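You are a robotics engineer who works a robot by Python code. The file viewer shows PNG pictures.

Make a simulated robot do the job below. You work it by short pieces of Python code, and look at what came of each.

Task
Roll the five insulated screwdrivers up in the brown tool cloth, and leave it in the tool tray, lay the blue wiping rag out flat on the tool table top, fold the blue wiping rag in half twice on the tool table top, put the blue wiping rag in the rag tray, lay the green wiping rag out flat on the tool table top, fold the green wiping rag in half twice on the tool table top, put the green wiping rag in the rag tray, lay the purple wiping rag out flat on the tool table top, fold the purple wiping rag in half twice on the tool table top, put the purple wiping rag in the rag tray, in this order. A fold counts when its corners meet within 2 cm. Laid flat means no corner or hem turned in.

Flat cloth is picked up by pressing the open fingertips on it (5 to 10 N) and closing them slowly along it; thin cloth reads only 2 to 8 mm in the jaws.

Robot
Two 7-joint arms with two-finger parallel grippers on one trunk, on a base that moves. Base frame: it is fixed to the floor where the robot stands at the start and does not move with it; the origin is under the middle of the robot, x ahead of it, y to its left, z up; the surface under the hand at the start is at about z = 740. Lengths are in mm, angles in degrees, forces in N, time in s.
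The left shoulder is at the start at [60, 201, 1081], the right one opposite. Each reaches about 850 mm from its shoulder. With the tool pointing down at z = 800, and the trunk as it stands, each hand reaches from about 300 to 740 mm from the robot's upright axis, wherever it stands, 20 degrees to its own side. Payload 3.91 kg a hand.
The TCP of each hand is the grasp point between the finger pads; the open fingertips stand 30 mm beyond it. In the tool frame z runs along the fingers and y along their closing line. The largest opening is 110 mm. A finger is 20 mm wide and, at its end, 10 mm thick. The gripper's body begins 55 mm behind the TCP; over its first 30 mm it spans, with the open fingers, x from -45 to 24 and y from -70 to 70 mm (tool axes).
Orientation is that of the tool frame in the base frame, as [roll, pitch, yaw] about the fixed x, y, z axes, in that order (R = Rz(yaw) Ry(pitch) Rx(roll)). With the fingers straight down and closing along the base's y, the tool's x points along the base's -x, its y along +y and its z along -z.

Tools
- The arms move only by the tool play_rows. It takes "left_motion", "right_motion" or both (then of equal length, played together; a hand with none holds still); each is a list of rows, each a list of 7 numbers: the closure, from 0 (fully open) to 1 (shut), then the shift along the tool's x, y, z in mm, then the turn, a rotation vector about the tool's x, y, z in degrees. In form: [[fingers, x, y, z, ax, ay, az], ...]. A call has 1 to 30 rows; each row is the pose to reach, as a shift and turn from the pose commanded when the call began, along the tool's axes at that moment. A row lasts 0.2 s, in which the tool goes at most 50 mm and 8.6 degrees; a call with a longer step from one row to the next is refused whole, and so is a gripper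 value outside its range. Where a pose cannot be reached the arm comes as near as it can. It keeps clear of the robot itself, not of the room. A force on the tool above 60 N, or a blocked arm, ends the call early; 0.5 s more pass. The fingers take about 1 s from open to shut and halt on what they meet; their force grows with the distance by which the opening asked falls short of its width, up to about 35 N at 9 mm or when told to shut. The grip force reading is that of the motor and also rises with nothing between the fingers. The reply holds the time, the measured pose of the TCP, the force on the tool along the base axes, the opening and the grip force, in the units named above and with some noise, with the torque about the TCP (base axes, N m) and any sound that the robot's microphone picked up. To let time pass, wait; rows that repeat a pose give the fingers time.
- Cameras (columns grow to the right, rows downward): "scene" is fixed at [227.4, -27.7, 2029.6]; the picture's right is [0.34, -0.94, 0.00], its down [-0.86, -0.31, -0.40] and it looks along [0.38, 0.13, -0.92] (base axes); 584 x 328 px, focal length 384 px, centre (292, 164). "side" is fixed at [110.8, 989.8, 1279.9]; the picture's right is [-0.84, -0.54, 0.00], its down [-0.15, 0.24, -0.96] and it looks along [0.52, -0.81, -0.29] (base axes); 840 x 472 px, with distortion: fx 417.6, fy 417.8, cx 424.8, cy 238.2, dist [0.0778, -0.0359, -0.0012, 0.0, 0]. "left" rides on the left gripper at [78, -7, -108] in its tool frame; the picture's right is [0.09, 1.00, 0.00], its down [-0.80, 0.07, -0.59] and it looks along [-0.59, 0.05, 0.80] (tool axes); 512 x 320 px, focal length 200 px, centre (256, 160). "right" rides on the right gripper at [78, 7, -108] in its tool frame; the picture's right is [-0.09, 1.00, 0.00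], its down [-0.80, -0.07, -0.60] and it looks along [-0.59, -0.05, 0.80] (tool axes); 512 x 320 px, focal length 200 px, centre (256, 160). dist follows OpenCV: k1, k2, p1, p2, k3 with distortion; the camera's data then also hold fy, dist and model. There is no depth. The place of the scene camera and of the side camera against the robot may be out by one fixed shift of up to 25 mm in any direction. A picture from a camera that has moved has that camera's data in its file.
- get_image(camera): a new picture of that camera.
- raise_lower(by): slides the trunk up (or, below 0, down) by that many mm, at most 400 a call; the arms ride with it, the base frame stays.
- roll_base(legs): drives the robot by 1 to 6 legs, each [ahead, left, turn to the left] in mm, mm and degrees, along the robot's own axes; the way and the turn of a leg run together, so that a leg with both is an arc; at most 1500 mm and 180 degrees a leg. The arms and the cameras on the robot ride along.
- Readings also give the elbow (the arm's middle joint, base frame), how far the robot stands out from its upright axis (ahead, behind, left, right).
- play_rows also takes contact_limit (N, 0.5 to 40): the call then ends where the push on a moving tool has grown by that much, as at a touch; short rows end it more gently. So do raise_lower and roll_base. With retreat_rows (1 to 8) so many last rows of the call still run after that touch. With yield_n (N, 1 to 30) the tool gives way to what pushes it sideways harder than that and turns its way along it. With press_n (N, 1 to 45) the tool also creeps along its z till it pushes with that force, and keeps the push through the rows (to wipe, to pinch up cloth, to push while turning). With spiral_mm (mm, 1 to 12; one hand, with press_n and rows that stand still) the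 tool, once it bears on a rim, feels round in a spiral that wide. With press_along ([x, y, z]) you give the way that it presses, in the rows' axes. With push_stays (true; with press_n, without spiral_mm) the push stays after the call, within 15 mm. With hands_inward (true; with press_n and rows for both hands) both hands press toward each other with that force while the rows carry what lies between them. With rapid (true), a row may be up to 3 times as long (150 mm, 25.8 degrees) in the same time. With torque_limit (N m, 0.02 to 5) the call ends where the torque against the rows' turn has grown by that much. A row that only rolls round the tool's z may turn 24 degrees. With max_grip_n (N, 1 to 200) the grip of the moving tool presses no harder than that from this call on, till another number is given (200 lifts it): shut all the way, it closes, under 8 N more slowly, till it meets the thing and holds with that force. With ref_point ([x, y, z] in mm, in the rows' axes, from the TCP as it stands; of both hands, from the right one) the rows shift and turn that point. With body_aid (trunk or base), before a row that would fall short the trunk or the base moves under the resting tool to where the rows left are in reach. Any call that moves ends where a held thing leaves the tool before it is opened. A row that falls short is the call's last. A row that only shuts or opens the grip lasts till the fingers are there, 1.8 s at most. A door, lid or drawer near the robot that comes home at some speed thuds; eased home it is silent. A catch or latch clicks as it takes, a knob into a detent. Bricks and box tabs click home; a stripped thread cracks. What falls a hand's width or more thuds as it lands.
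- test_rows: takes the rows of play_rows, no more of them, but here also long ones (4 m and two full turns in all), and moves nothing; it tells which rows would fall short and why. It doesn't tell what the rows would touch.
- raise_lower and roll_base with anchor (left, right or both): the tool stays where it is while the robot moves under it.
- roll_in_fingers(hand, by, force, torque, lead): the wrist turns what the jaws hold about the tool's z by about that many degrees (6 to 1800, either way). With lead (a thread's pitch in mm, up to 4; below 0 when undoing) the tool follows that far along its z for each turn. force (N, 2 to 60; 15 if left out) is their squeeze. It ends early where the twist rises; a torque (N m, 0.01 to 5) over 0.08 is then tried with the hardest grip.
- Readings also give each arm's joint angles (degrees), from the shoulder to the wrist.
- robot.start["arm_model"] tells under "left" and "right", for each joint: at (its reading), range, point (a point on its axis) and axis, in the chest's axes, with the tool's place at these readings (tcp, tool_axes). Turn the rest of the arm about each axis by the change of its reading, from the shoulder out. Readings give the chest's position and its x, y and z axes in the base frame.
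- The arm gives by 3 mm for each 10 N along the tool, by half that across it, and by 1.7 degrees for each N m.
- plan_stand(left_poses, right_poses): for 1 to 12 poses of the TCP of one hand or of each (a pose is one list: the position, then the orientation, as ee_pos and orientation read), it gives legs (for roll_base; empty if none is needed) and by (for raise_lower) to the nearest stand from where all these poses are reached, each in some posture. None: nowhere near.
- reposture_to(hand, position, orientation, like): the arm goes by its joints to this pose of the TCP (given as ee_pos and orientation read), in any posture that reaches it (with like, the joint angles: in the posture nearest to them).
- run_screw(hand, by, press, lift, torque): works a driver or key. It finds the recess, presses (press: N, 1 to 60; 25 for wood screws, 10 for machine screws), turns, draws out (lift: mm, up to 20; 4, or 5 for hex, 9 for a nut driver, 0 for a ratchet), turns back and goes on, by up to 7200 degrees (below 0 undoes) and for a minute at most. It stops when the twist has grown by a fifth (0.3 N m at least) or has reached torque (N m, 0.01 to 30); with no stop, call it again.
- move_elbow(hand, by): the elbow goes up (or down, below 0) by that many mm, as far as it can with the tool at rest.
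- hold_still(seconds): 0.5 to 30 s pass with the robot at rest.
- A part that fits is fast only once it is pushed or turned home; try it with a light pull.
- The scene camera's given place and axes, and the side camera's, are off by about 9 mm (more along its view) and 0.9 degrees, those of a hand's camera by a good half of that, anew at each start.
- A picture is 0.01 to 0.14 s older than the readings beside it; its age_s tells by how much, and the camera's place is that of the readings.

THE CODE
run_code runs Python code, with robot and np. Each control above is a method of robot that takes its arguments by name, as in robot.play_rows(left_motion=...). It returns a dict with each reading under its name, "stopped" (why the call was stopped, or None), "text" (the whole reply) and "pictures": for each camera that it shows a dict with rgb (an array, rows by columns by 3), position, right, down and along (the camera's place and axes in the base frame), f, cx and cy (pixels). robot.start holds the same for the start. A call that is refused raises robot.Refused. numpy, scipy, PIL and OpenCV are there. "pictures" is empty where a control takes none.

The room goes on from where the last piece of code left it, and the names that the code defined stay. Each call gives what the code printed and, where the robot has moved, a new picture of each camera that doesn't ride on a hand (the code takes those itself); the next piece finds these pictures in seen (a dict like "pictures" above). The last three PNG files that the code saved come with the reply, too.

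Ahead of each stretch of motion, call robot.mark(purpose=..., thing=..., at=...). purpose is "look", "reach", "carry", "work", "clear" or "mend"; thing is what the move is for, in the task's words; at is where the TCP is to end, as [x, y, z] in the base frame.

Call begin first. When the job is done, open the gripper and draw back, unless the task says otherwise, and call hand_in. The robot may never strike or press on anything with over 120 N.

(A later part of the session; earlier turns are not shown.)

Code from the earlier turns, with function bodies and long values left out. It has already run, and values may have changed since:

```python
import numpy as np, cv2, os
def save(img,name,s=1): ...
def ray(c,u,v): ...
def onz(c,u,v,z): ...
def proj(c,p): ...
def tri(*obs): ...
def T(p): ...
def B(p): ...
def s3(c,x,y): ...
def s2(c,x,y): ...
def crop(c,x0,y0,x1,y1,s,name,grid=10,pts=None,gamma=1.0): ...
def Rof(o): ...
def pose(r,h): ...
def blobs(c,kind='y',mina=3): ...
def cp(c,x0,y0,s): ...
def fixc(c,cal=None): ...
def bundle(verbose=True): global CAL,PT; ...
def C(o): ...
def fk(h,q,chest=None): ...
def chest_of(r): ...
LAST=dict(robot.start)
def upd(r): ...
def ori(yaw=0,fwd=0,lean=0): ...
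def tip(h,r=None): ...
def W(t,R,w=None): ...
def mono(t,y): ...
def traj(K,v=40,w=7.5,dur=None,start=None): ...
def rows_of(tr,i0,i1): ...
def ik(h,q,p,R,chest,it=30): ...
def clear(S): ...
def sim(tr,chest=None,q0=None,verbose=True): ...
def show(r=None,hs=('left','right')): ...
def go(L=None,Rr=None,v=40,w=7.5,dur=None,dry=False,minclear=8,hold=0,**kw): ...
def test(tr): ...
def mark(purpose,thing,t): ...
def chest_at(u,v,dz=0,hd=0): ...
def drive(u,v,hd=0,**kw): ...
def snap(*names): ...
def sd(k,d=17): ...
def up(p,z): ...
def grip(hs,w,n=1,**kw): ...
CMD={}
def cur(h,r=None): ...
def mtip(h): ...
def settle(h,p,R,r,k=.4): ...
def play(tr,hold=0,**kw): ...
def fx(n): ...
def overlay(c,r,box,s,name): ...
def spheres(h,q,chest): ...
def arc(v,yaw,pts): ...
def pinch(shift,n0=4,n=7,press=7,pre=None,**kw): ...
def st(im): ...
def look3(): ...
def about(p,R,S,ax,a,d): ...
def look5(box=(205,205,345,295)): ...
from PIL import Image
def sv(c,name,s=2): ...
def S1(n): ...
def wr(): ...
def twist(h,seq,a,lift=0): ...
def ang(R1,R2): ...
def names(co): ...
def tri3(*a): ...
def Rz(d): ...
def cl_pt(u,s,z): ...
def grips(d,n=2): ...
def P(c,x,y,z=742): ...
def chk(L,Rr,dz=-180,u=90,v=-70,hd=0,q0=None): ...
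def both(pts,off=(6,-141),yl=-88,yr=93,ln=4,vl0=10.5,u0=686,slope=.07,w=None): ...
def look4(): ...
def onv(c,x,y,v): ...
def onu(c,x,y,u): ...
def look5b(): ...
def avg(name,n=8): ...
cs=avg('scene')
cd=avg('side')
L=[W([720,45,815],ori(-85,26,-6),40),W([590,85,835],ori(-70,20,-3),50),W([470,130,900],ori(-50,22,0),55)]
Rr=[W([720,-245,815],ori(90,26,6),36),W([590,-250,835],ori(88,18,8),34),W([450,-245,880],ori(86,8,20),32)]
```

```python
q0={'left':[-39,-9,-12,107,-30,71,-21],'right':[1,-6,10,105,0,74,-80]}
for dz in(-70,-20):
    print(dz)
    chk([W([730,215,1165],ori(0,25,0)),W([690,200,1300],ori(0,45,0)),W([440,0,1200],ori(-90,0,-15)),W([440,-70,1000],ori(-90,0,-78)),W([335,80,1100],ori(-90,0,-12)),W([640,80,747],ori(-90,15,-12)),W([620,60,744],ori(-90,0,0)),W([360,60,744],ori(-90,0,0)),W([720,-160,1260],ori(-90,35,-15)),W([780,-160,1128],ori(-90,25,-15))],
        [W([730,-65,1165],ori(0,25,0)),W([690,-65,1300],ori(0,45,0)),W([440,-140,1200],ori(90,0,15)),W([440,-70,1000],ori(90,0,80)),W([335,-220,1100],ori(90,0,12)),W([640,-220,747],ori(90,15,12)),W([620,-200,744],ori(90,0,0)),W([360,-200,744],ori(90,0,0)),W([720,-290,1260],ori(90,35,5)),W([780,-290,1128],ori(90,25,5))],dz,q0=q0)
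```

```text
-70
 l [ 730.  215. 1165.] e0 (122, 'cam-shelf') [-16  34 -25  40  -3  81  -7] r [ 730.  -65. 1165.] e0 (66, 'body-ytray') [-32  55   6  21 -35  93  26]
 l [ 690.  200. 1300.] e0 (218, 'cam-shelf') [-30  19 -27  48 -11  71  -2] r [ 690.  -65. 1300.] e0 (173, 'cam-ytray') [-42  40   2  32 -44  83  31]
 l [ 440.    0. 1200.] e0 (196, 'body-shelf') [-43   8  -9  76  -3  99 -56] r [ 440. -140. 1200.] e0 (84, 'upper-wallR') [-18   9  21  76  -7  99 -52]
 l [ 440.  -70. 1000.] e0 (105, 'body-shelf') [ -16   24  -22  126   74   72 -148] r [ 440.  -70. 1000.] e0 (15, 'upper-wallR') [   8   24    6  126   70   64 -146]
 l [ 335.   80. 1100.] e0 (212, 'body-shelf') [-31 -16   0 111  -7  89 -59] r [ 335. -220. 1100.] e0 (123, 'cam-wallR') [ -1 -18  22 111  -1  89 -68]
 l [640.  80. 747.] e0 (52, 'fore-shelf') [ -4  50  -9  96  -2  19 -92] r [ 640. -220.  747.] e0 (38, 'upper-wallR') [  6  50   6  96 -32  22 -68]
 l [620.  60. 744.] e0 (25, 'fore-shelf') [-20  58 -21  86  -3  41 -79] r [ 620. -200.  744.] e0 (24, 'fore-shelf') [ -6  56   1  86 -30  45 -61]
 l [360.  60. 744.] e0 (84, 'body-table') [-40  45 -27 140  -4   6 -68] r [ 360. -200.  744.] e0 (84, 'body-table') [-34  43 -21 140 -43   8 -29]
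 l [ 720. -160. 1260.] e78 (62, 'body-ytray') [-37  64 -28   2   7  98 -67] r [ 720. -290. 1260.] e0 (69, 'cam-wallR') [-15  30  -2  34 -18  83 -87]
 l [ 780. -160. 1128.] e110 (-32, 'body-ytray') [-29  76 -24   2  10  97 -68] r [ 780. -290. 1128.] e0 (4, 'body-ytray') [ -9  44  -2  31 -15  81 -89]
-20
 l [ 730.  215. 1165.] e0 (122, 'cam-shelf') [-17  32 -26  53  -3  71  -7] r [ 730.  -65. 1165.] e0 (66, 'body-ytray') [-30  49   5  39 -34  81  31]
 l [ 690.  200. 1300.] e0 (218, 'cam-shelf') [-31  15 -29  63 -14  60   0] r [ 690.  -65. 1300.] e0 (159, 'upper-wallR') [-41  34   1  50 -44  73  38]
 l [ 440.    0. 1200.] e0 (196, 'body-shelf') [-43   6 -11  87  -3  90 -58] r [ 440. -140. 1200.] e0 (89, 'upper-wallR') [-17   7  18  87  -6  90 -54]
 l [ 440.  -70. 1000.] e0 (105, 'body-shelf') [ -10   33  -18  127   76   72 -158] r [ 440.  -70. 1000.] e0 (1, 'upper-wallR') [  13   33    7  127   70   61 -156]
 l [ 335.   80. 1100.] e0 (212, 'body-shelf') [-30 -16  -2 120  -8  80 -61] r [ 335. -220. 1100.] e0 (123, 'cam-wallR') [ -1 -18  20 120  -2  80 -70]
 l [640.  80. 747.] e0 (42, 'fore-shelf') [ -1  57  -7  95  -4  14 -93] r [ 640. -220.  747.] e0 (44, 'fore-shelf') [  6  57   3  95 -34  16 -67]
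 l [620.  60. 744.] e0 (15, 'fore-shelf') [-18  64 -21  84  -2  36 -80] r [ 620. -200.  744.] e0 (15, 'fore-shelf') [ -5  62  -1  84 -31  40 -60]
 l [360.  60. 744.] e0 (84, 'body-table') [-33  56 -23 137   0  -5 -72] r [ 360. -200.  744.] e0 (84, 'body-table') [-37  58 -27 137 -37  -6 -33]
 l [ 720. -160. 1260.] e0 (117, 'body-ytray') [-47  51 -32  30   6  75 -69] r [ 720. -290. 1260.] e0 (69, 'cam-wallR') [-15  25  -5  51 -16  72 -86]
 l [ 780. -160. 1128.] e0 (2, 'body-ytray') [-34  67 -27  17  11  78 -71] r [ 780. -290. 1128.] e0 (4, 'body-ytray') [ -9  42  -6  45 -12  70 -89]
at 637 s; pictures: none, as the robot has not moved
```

```python
mark('clear','tool tray',[470,130,928])
L=[W([720,45,815],ori(-85,26,-6),40),W([590,85,835],ori(-70,20,-3),50),W([470,130,900],ori(-55,24,0),55)]
Rr=[W([720,-245,815],ori(90,26,6),36),W([590,-240,825],ori(88,18,12),34),W([450,-190,830],ori(86,6,30),32)]
go(L,Rr,v=45)
mark('reach','blue wiping rag',[630,200,1270])
r=upd(robot.raise_lower(by=200));print(r['stopped'])
for h in('left','right'): CMD[h]=cur(h,LAST)
L=[W([520,170,1200],ori(-35,26,0),55),W([650,200,1245],ori(-15,22,0),55)]
go(L,v=45,dry=True);go(L,v=45)
show()
cl=avg('left',4);crop(cl,100,0,420,210,4,'a.png',grid=20,gamma=.9)
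```

```text
None
 sim left rows 8 clear (146, 'body-shelf', 0) ikerr 0.1 q [-21.  27. -20.  36. -12.  97. -18.] elbow [ 289.  185. 1313.]
 arms (271, 'upper/upper', 8)
left tip [ 649.49  198.75 1246.47] w 55.1 g 0.0 F [0.16 0.15 0.6 ] q [-21.  26. -17.  38. -14.  96. -17.] elb [ 287.  186. 1314.]
right tip [ 447.94 -190.07 1026.16] w 31.6 g 0.0 F [ 0.06 -0.13  0.3 ] q [  4.  -2.  11. 114.  11.  61. -86.] elb [ 141. -389. 1330.]
t 645.9 stopped None chest [  89.76  -69.61 1011.4 ]
at 646 s; pictures: scene, side, a.png
```

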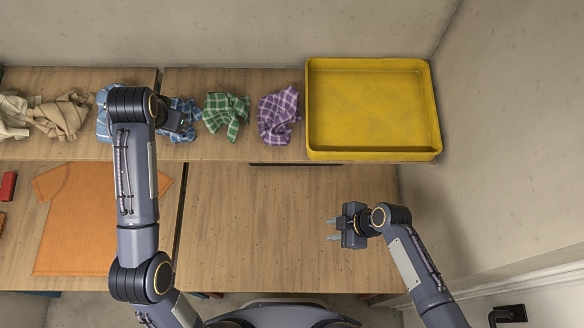

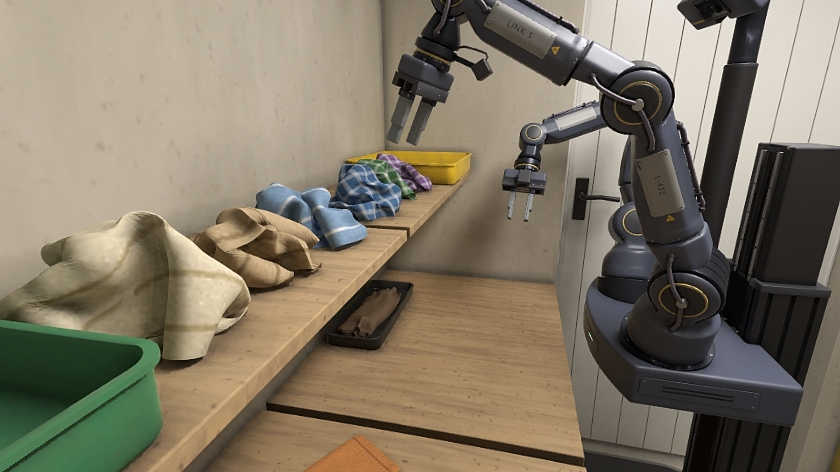

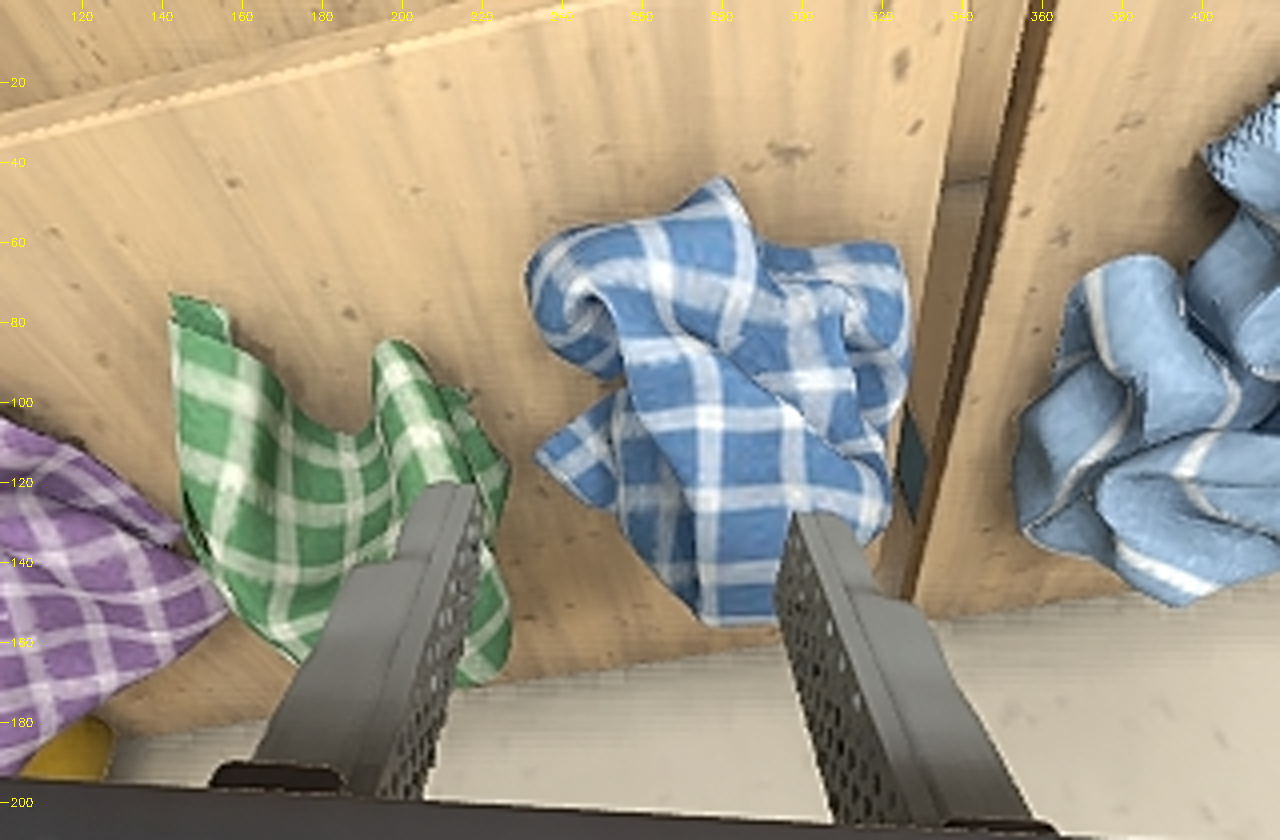

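```python
cl=avg('left',10);crop(cl,222,35,340,165,9,'a.png',grid=10,gamma=1.1)
crop(cl,130,60,240,180,9,'b.png',grid=10,gamma=1.1)
cdn=avg('side');crop(cdn,320,270,420,355,12,'c.png',grid=10,gamma=.6)
print(tri3((cl,233,114),(cs,202,114)), tri((cl,233,114),(cs,202,114))[1])
print(tri3((cl,276,123),(cs,174,115.3)), tri((cl,276,123),(cs,174,115.3))[1])
print(tri3((cl,276,104),(cs,173.7,123.5)), tri((cl,276,104),(cs,173.7,123.5))[1])
print(tri3((cl,277,153),(cs,176.3,99)), tri((cl,277,153),(cs,176.3,99))[1])
```

```text
[ 740.28  158.11 1125.32] [1.6, 1.6]
[ 701.92  214.72 1186.92] [1.3, 1.3]
[ 685.65  217.22 1174.2 ] [1.9, 1.9]
[ 742.74  210.91 1199.6 ] [1.5, 1.5]
at 646 s; pictures: a.png, b.png, c.png
```

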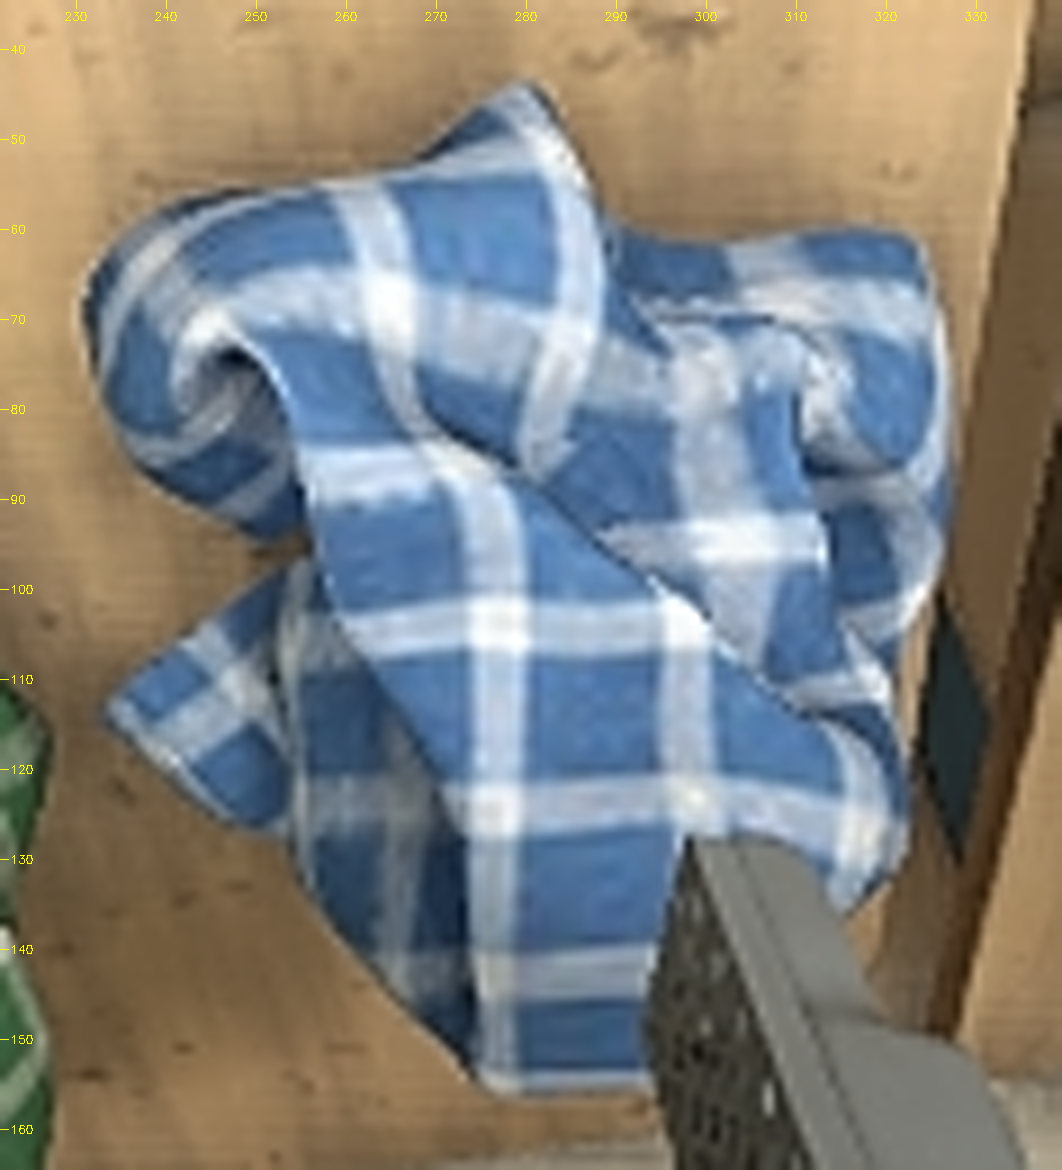

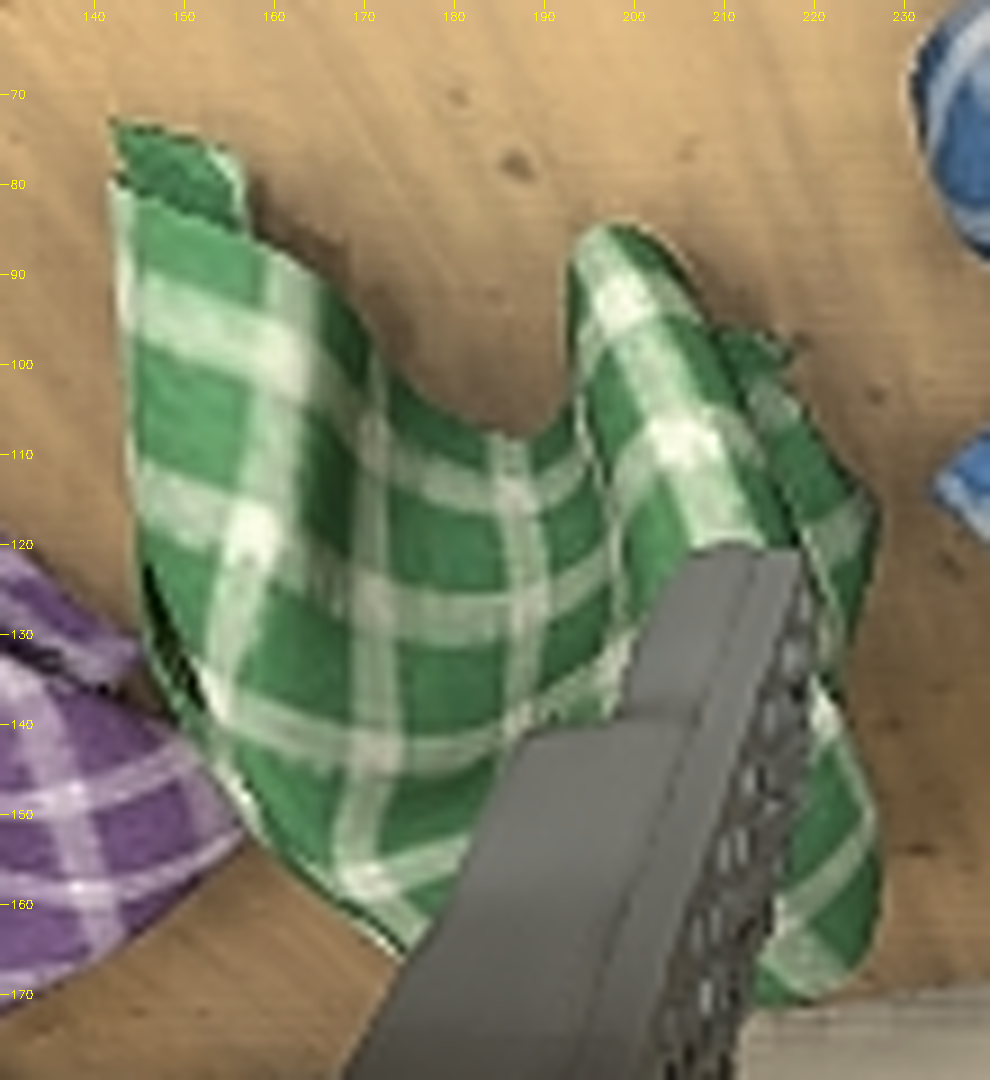

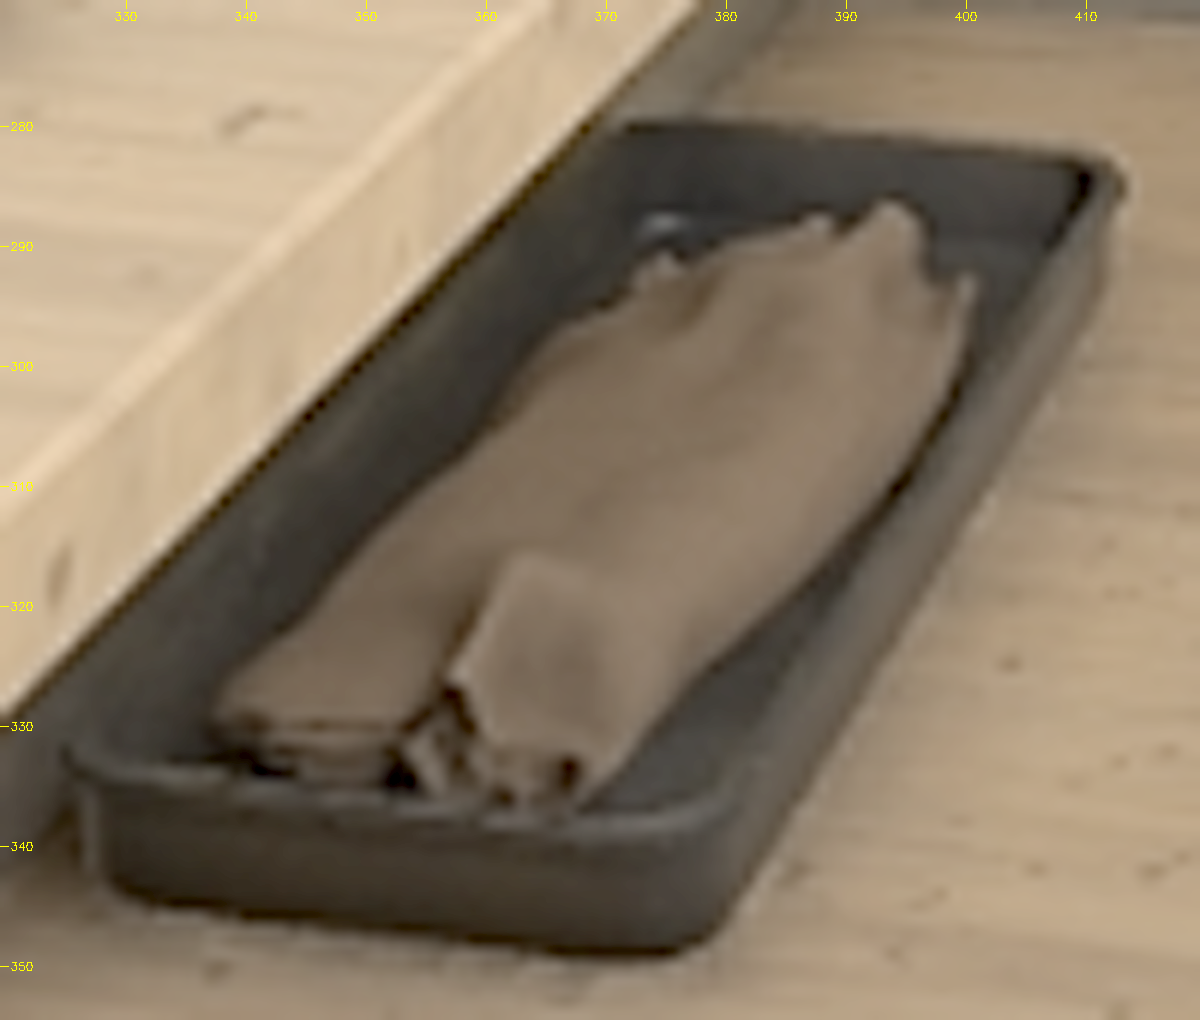

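```python
print(tri3((cl,298,123),(cs,165,114)),tri3((cl,295,143),(cs,164.5,106.5)),tri3((cl,276,143),(cs,175,107.5)))
mark('reach','blue wiping rag',[720,225,1198])
L=[W([705,221,1222],ori(-4,22,0),56),W([728,225,1170],ori(0,22,0),56)]
go(L,v=[35,18])
go([W([728,225,1169],ori(0,22,0),1.5)],dur=[5],hold=1)
show(hs=['left'])
cl=S1('left');crop(cl,100,0,420,210,4,'a.png',grid=20,gamma=.9)
```

```text
[ 703.51  237.66 1190.43] [ 711.96  232.3  1211.34] [ 715.95  210.61 1202.95]
left tip [ 729.38  224.36 1169.66] w 2.7 g 11.1 F [ 0.07  0.19 -0.4 ] q [-11.  38. -17.  31.  -8.  89.  -6.] elb [ 351.  187. 1275.]
t 650.1 stopped None chest [  89.86  -69.64 1011.4 ]
at 650 s; pictures: scene, side, a.png
```

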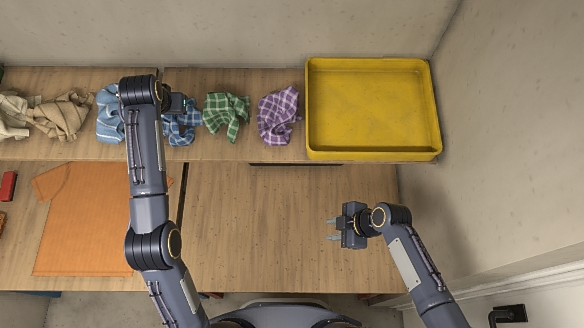

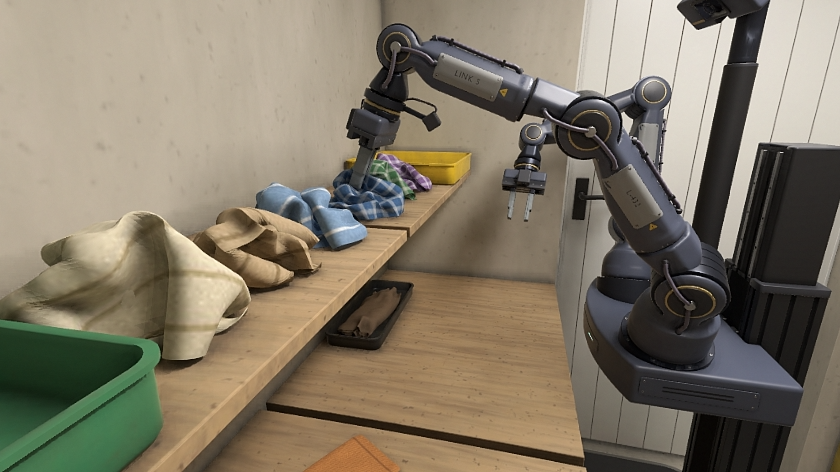

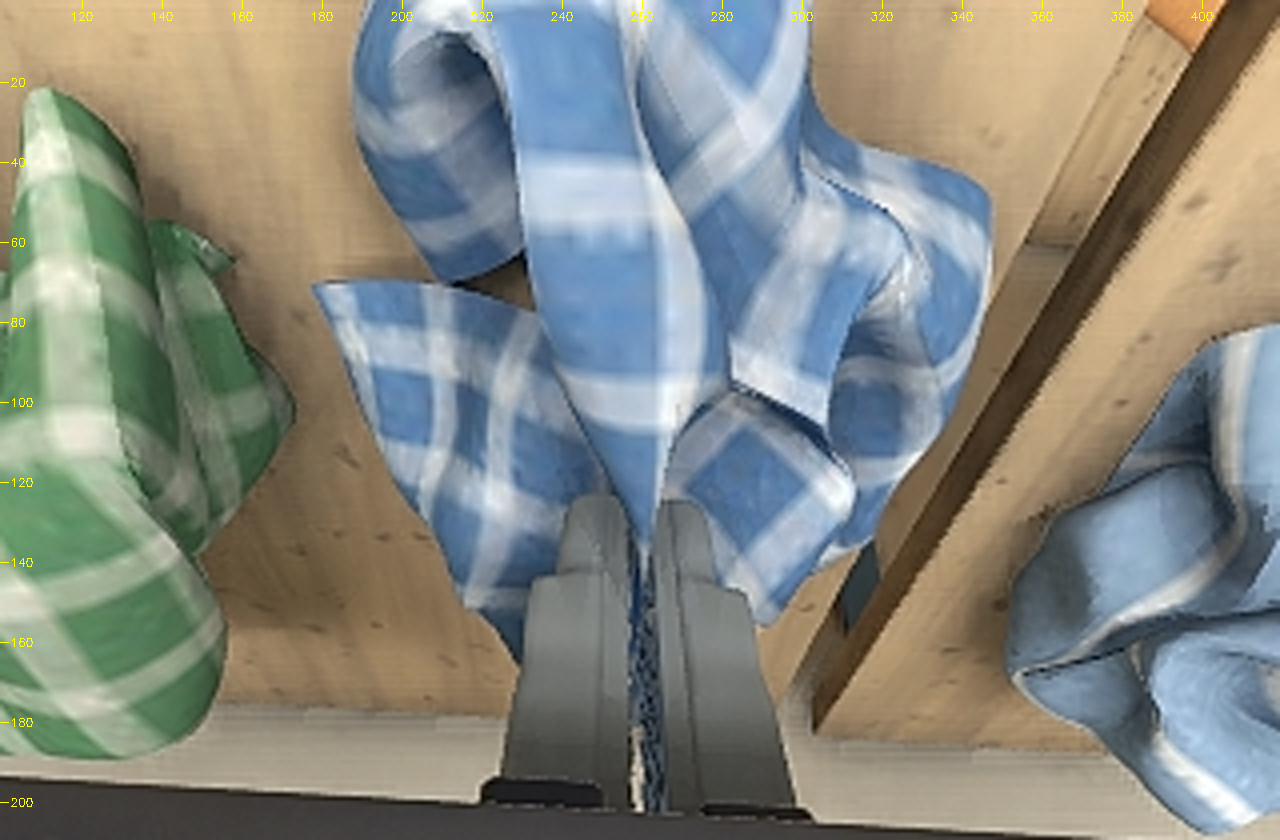

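```python
mark('carry','blue wiping rag',[450,30,1210])
L=[W([720,222,1235],ori(-3,33,0)),W([680,215,1300],ori(-10,42,0)),W([570,180,1305],ori(-30,32,-3)),W([480,90,1240],ori(-65,12,-10)),W([450,30,1180],ori(-90,0,-15))]
go(L,v=[25,30,32,32,25],dry=True);go(L,v=[25,30,32,32,25])
upd(robot.hold_still(seconds=1))
show()
def lookair(sb=(215,170,375,300),db=(430,100,620,340)):
    cl,cr,cs,cd=snap('left','right','scene','side')
    im=np.vstack([crop(cl,106,0,406,210,3,None,grid=20,gamma=.9),crop(cr,106,0,406,210,3,None,grid=20,gamma=.9)]);Image.fromarray(im).save('a.png')
    crop(cd,*db,5,'b.png',grid=20,gamma=.9);crop(cs,*sb,7,'c.png',grid=10,gamma=.9)
    return cl,cr,cs,cd
cl,cr,cs,cd=lookair()
```

```text
sim left rows 19 clear (129, 'body-shelf', 0) ikerr 0.1 q [-35.   7.  -5.  79.  -4.  97. -61.] elbow [ 179.  226. 1334.]
 arms (267, 'body/body', 19)
left tip [ 449.49   32.06 1180.12] w 2.7 g 10.9 F [-0.1  -0.28 -0.4 ] q [-33.   6.  -3.  80.  -4.  96. -61.] elb [ 176.  230. 1336.]
right tip [ 448.26 -191.12 1026.36] w 31.6 g 0.0 F [ 0.15 -0.16  0.4 ] q [  4.  -2.  11. 114.  11.  61. -86.] elb [ 141. -389. 1330.]
t 655.6 stopped None chest [  89.51  -69.73 1011.4 ]
at 657 s; pictures: scene, side, a.png, b.png, c.png
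```

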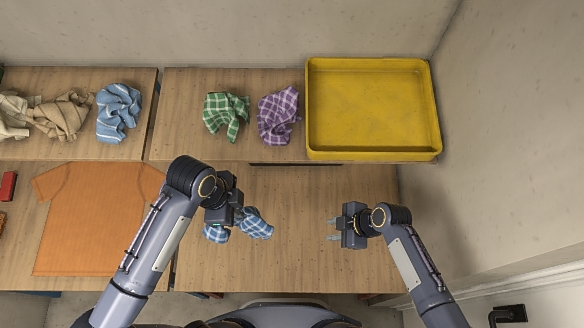

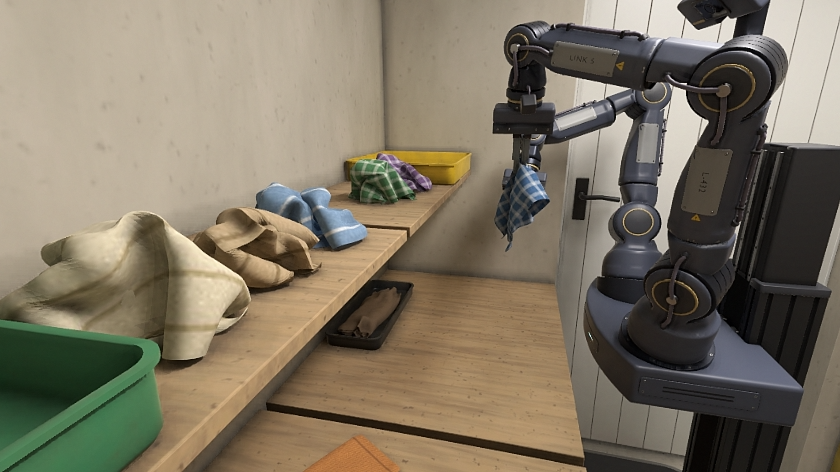

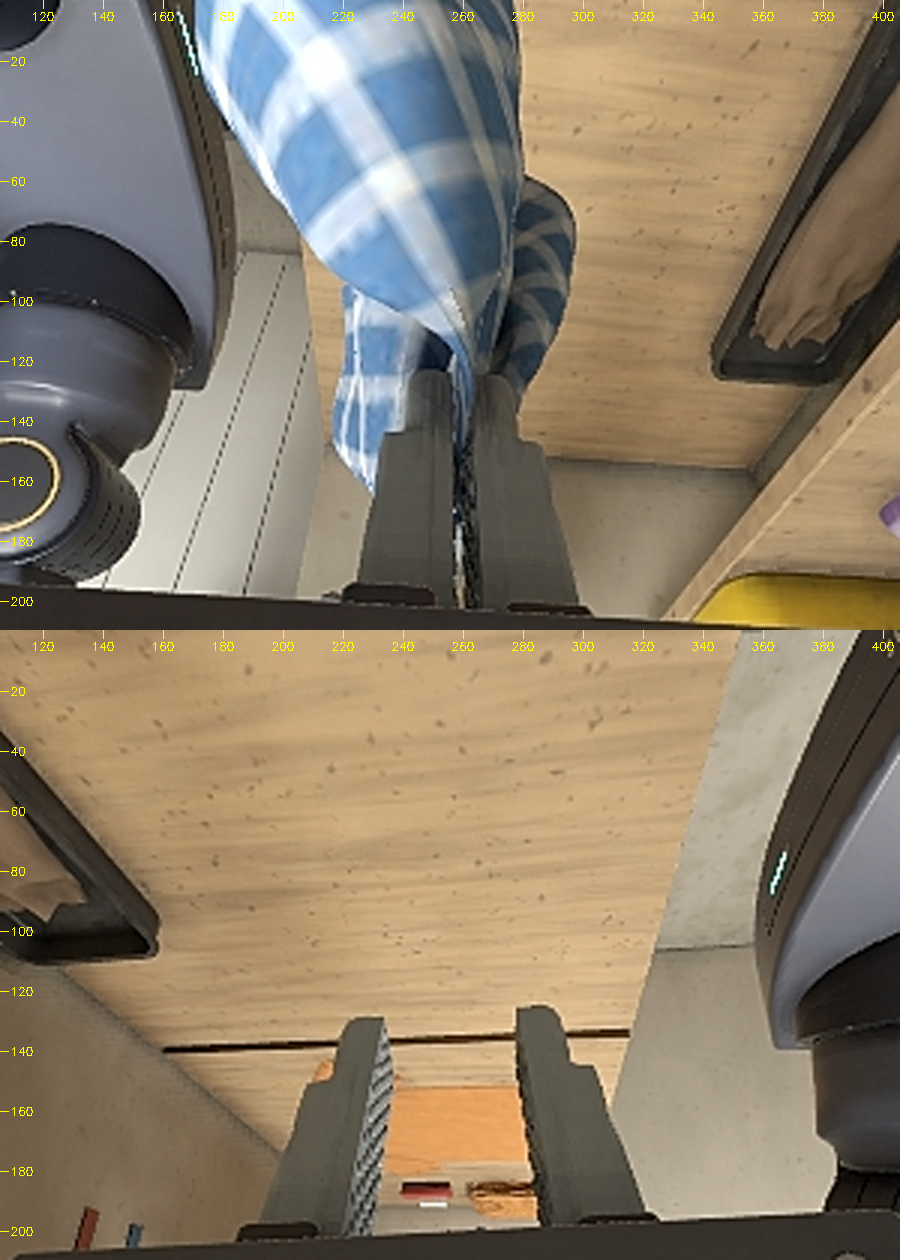

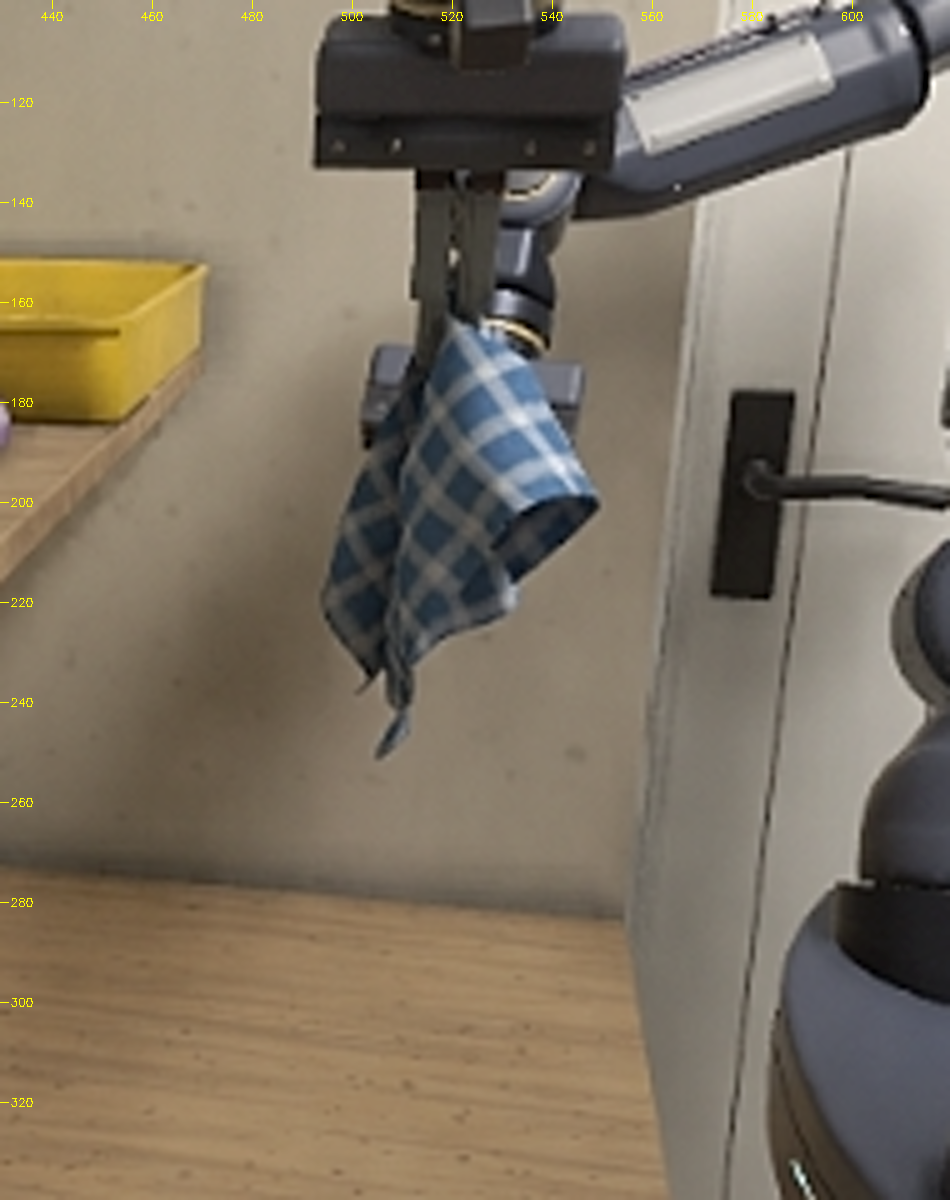

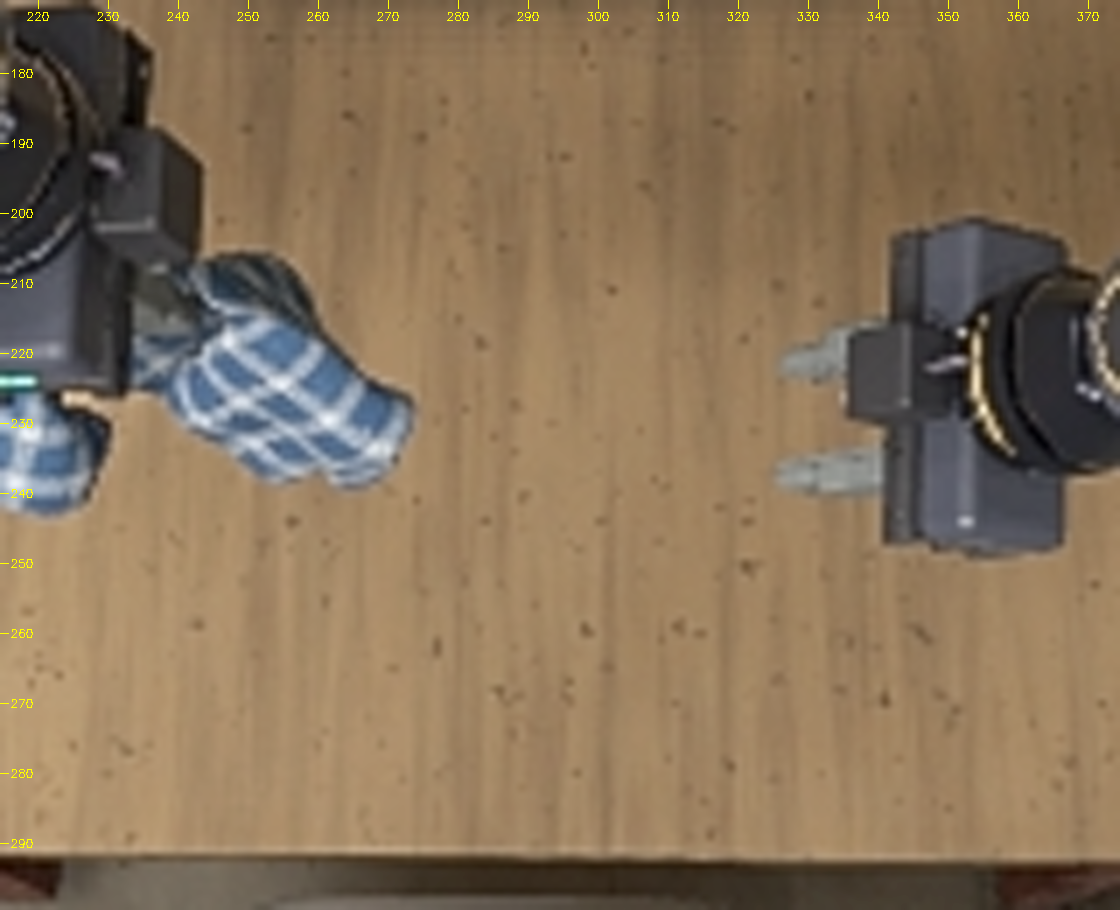

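```python
print(onv(cd,505,251,30),onv(cd,501,238,30),onv(cd,505,251,0))
mark('reach','blue wiping rag',[470,-110,990])
Rr=[W([460,-140,1000],ori(88,3,55),32),W([470,-85,985],ori(90,0,78),32)]
go(None,Rr,dry=True);go(None,Rr)
show()
cl,cr,cs,cd=lookair()
crop(cr,150,40,360,210,6,'a.png',grid=10,gamma=.9)
```

```text
[ 465.8   30.  1004.5] [ 476.    30.  1033.3] [466.7   0.  994.9]
 sim right rows 8 clear (-4, 'upper-wallR', 8) ikerr 0.0 q [  16.   28.   12.  120.   64.   62. -142.] elbow [ 301. -414. 1277.]
 arms (267, 'body/body', 0)
 sim right rows 8 clear (-4, 'upper-wallR', 8) ikerr 0.0 q [  16.   28.   12.  120.   64.   62. -142.] elbow [ 301. -414. 1277.]
 arms (267, 'body/body', 0)
Traceback (most recent call last):
  File "code197", line 5, in <module>
    go(None,Rr,dry=True);go(None,Rr)
                         ~~^^^^^^^^^
  File "code10", line 132, in go
    sim(tr);raise RuntimeError('clearance/reach')
            ^^^^^^^^^^^^^^^^^^^^^^^^^^^^^^^^^^^^^
RuntimeError: clearance/reach
at 657 s; pictures: none, as the robot has not moved
```

```python
print(chk(None,[W([470,-20,985],ori(90,0,78)),W([470,100,985],ori(90,0,78)),W([440,-60,1200],ori(90,0,15)),W([720,-250,1260],ori(90,35,5)),W([790,-330,1128],ori(90,22,0)),W([730,-65,1165],ori(0,25,0))],-70,v=10))
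mark('reach','blue wiping rag',[470,-50,990])
drive(90,10)
for h in('left','right'): CMD[h]=cur(h,LAST)
show()
Rr=[W([460,-60,1000],ori(88,3,55),32),W([470,-5,985],ori(90,0,78),32)]
go(None,Rr,dry=True);go(None,Rr)
show()
cl,cr,cs,cd=lookair(sb=(185,170,345,300))
crop(cr,150,40,360,210,6,'a.png',grid=10,gamma=.9)
```

```text
r [470. -20. 985.] e0 (75, 'upper-wallR') [  16   27    9  120   62   65 -142]
 r [470. 100. 985.] e0 (89, 'body-shelf') [   3   36   18  120   79   47 -147]
 r [ 440.  -60. 1200.] e0 (153, 'upper-wallR') [-24   8  14  76  -6  99 -53]
 r [ 720. -250. 1260.] e0 (109, 'cam-wallR') [ -8  30   6  32 -21  85 -90]
 r [ 790. -330. 1128.] e81 (-32, 'body-ytray') [   1   61    3    2  -21  103 -104]
 r [ 730.  -65. 1165.] e0 (66, 'body-ytray') [-30  44  -9  36 -21  85  19]
{'left': array([-33.1,   5.7,  -3.2,  80.3,  -4.2,  96.3, -60.8]), 'right': array([-30.05,  43.82,  -9.19,  36.03, -20.96,  84.5 ,  18.85])}
base [91.99  5.59] 0.3 None
left tip [ 447.86  112.24 1180.82] w 2.7 g 11.0 F [ 0.67  0.08 -0.1 ] q [-33.   6.  -3.  80.  -4.  96. -61.] elb [ 177.  311. 1334.]
right tip [ 448.63 -110.48 1026.26] w 31.6 g 0.1 F [-0.26 -0.44  0.4 ] q [  4.  -2.  11. 114.  11.  61. -86.] elb [ 141. -307. 1326.]
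t 658.1 stopped None chest [  91.21   10.54 1011.6 ]
 sim right rows 8 clear (74, 'body-shelf', 4) ikerr 0.0 q [  16.   27.   12.  121.   64.   62. -142.] elbow [ 302. -334. 1277.]
 arms (267, 'body/body', 0)
left tip [ 447.96  112.21 1180.92] w 2.7 g 10.7 F [-0.68 -1.03  0.1 ] q [-33.   6.  -3.  80.  -4.  96. -61.] elb [ 177.  311. 1334.]
right tip [470.38  -7.41 986.21] w 31.6 g 0.0 F [-0.28  0.1   0.  ] q [  17.   28.   12.  121.   63.   62. -142.] elb [ 301. -336. 1278.]
t 660.6 stopped None chest [  91.4    10.48 1011.6 ]
at 661 s; pictures: scene, side, b.png, c.png, a.png
```

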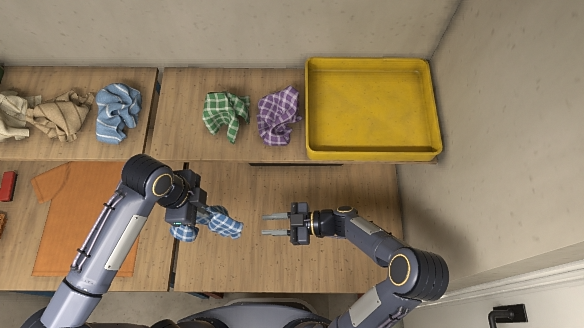

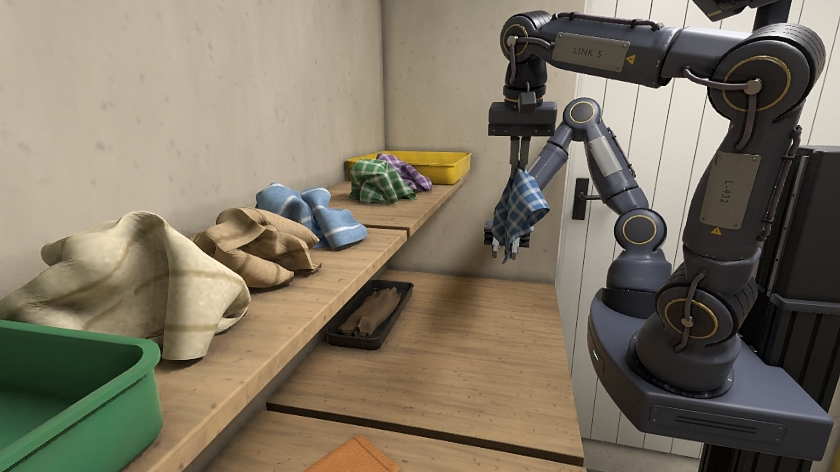

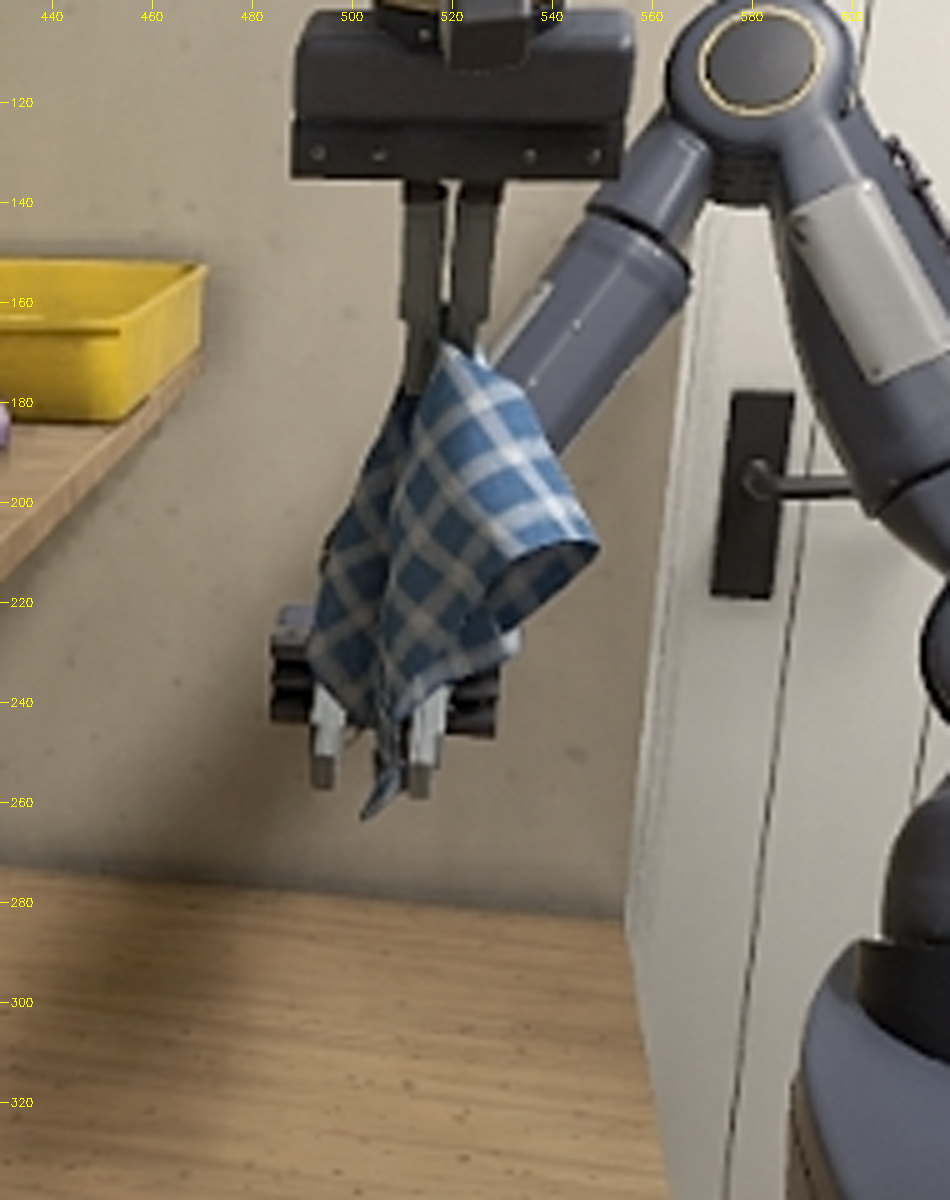

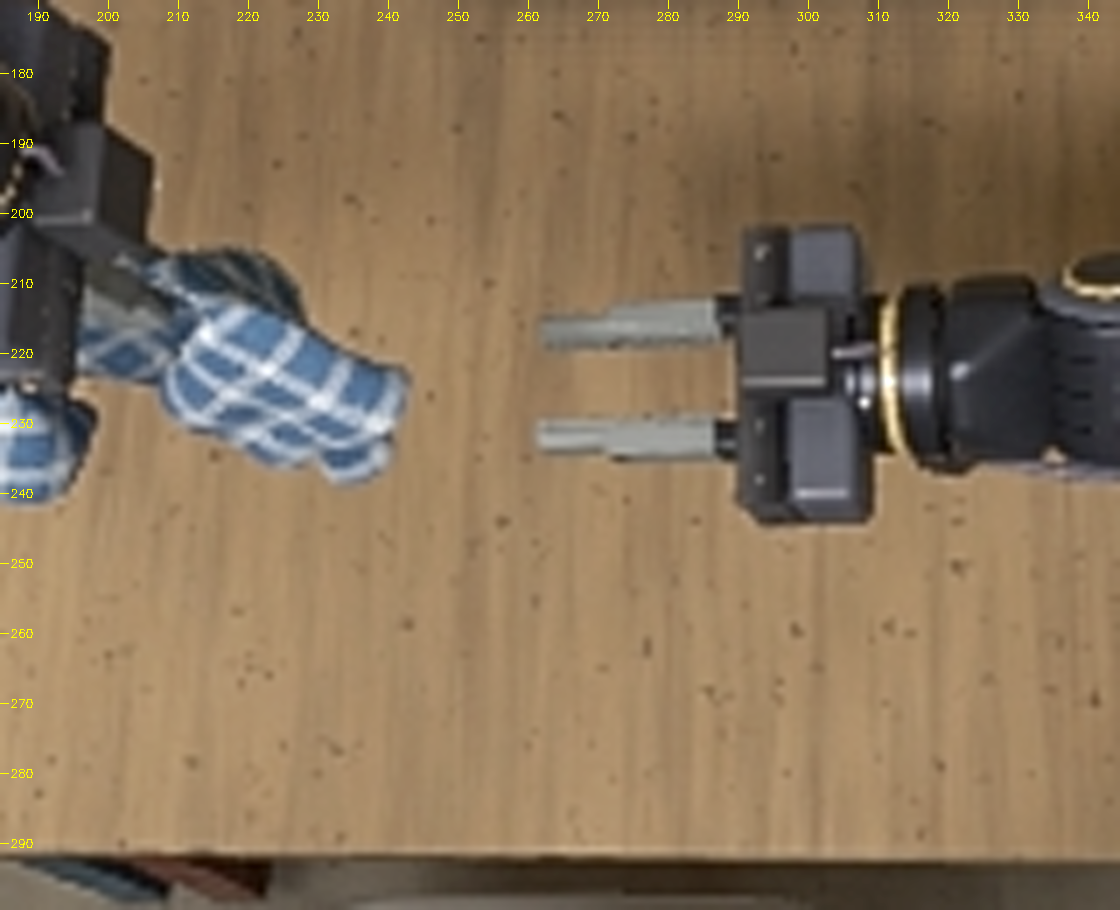

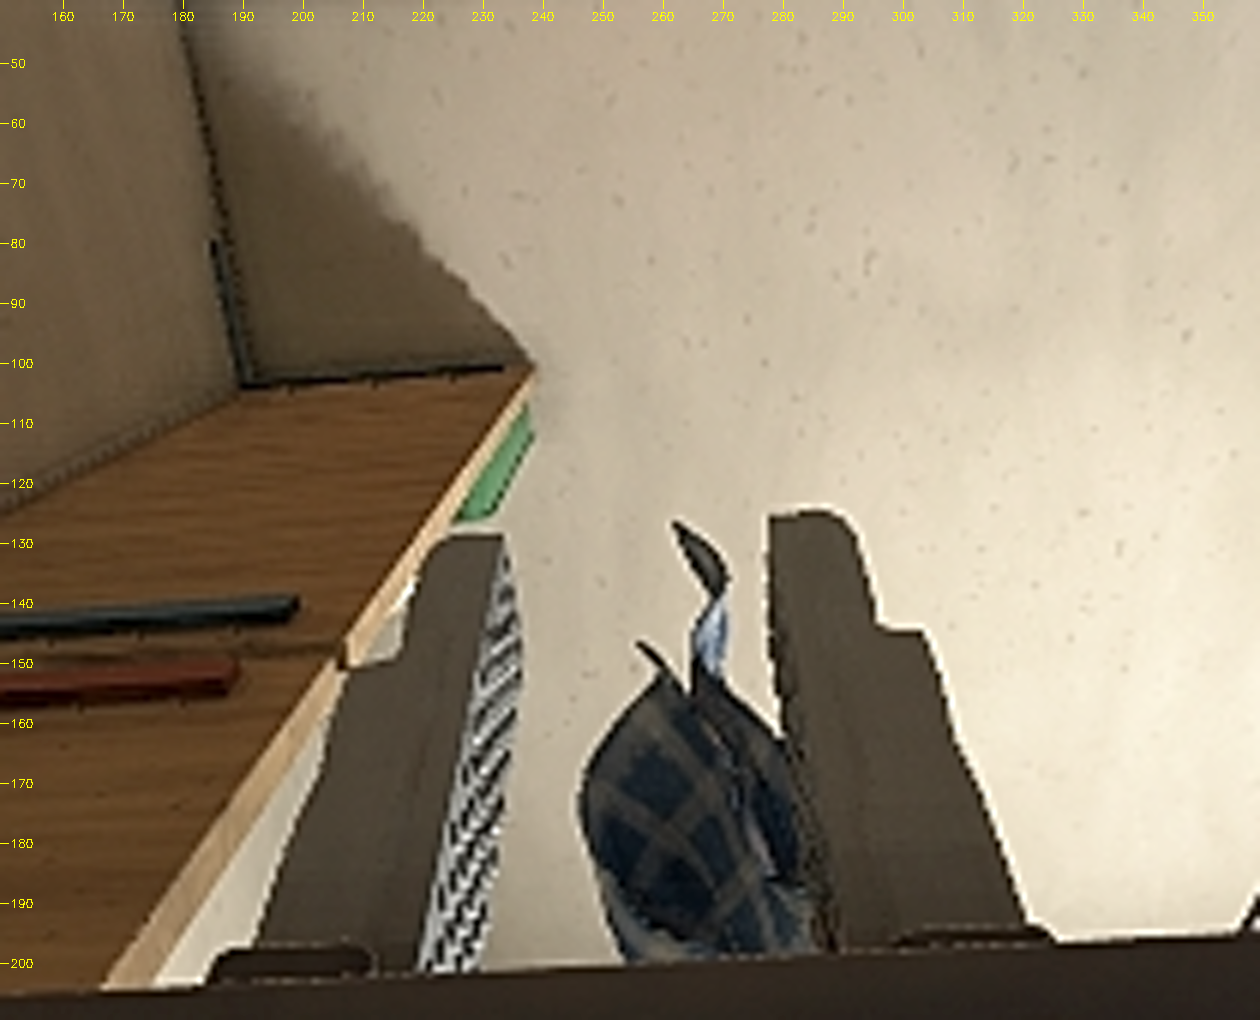

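```python
for a,b in [((262,126),(502,264)),((270,137),(509,255)),((256,146.5),(498,248))]:
    p,res=tri((cr,*a),(cd,*b));print(T(p).round(1),res,'in left',proj(cl,p).round(),'scene',proj(cs,p).round())
print('side cam',T(cd['position']),'right cam',T(cr['position']))
t=tip('right',LAST);p0,R0=cur('right',LAST)
for s in(-1,1): print('fingertip in side',proj(cd,B(t+R0[:,1]*s*21)).round(1))
crop(cl,106,0,406,210,4,'a.png',grid=10,gamma=.9)
crop(cd,480,225,540,275,20,'b.png',grid=5,gamma=.8)
```

```text
[ 465.5  143.6 1014. ] [0.9, 0.9] in left [[275.  14.]] scene [[206. 223.]]
[457.5   8.3 988.5] [0.5, 0.5] in left [[258. 101.]] scene [[256. 228.]]
[ 476.   136.1 1043.3] [0.2, 0.2] in left [[285.  32.]] scene [[207. 216.]]
side cam [ 437.74  914.76 1288.41] right cam [ 462.78 -153.59  935.72]
fingertip in side [[494.  252.8]]
fingertip in side [[512.8 254.2]]
at 661 s; pictures: a.png, b.png
```

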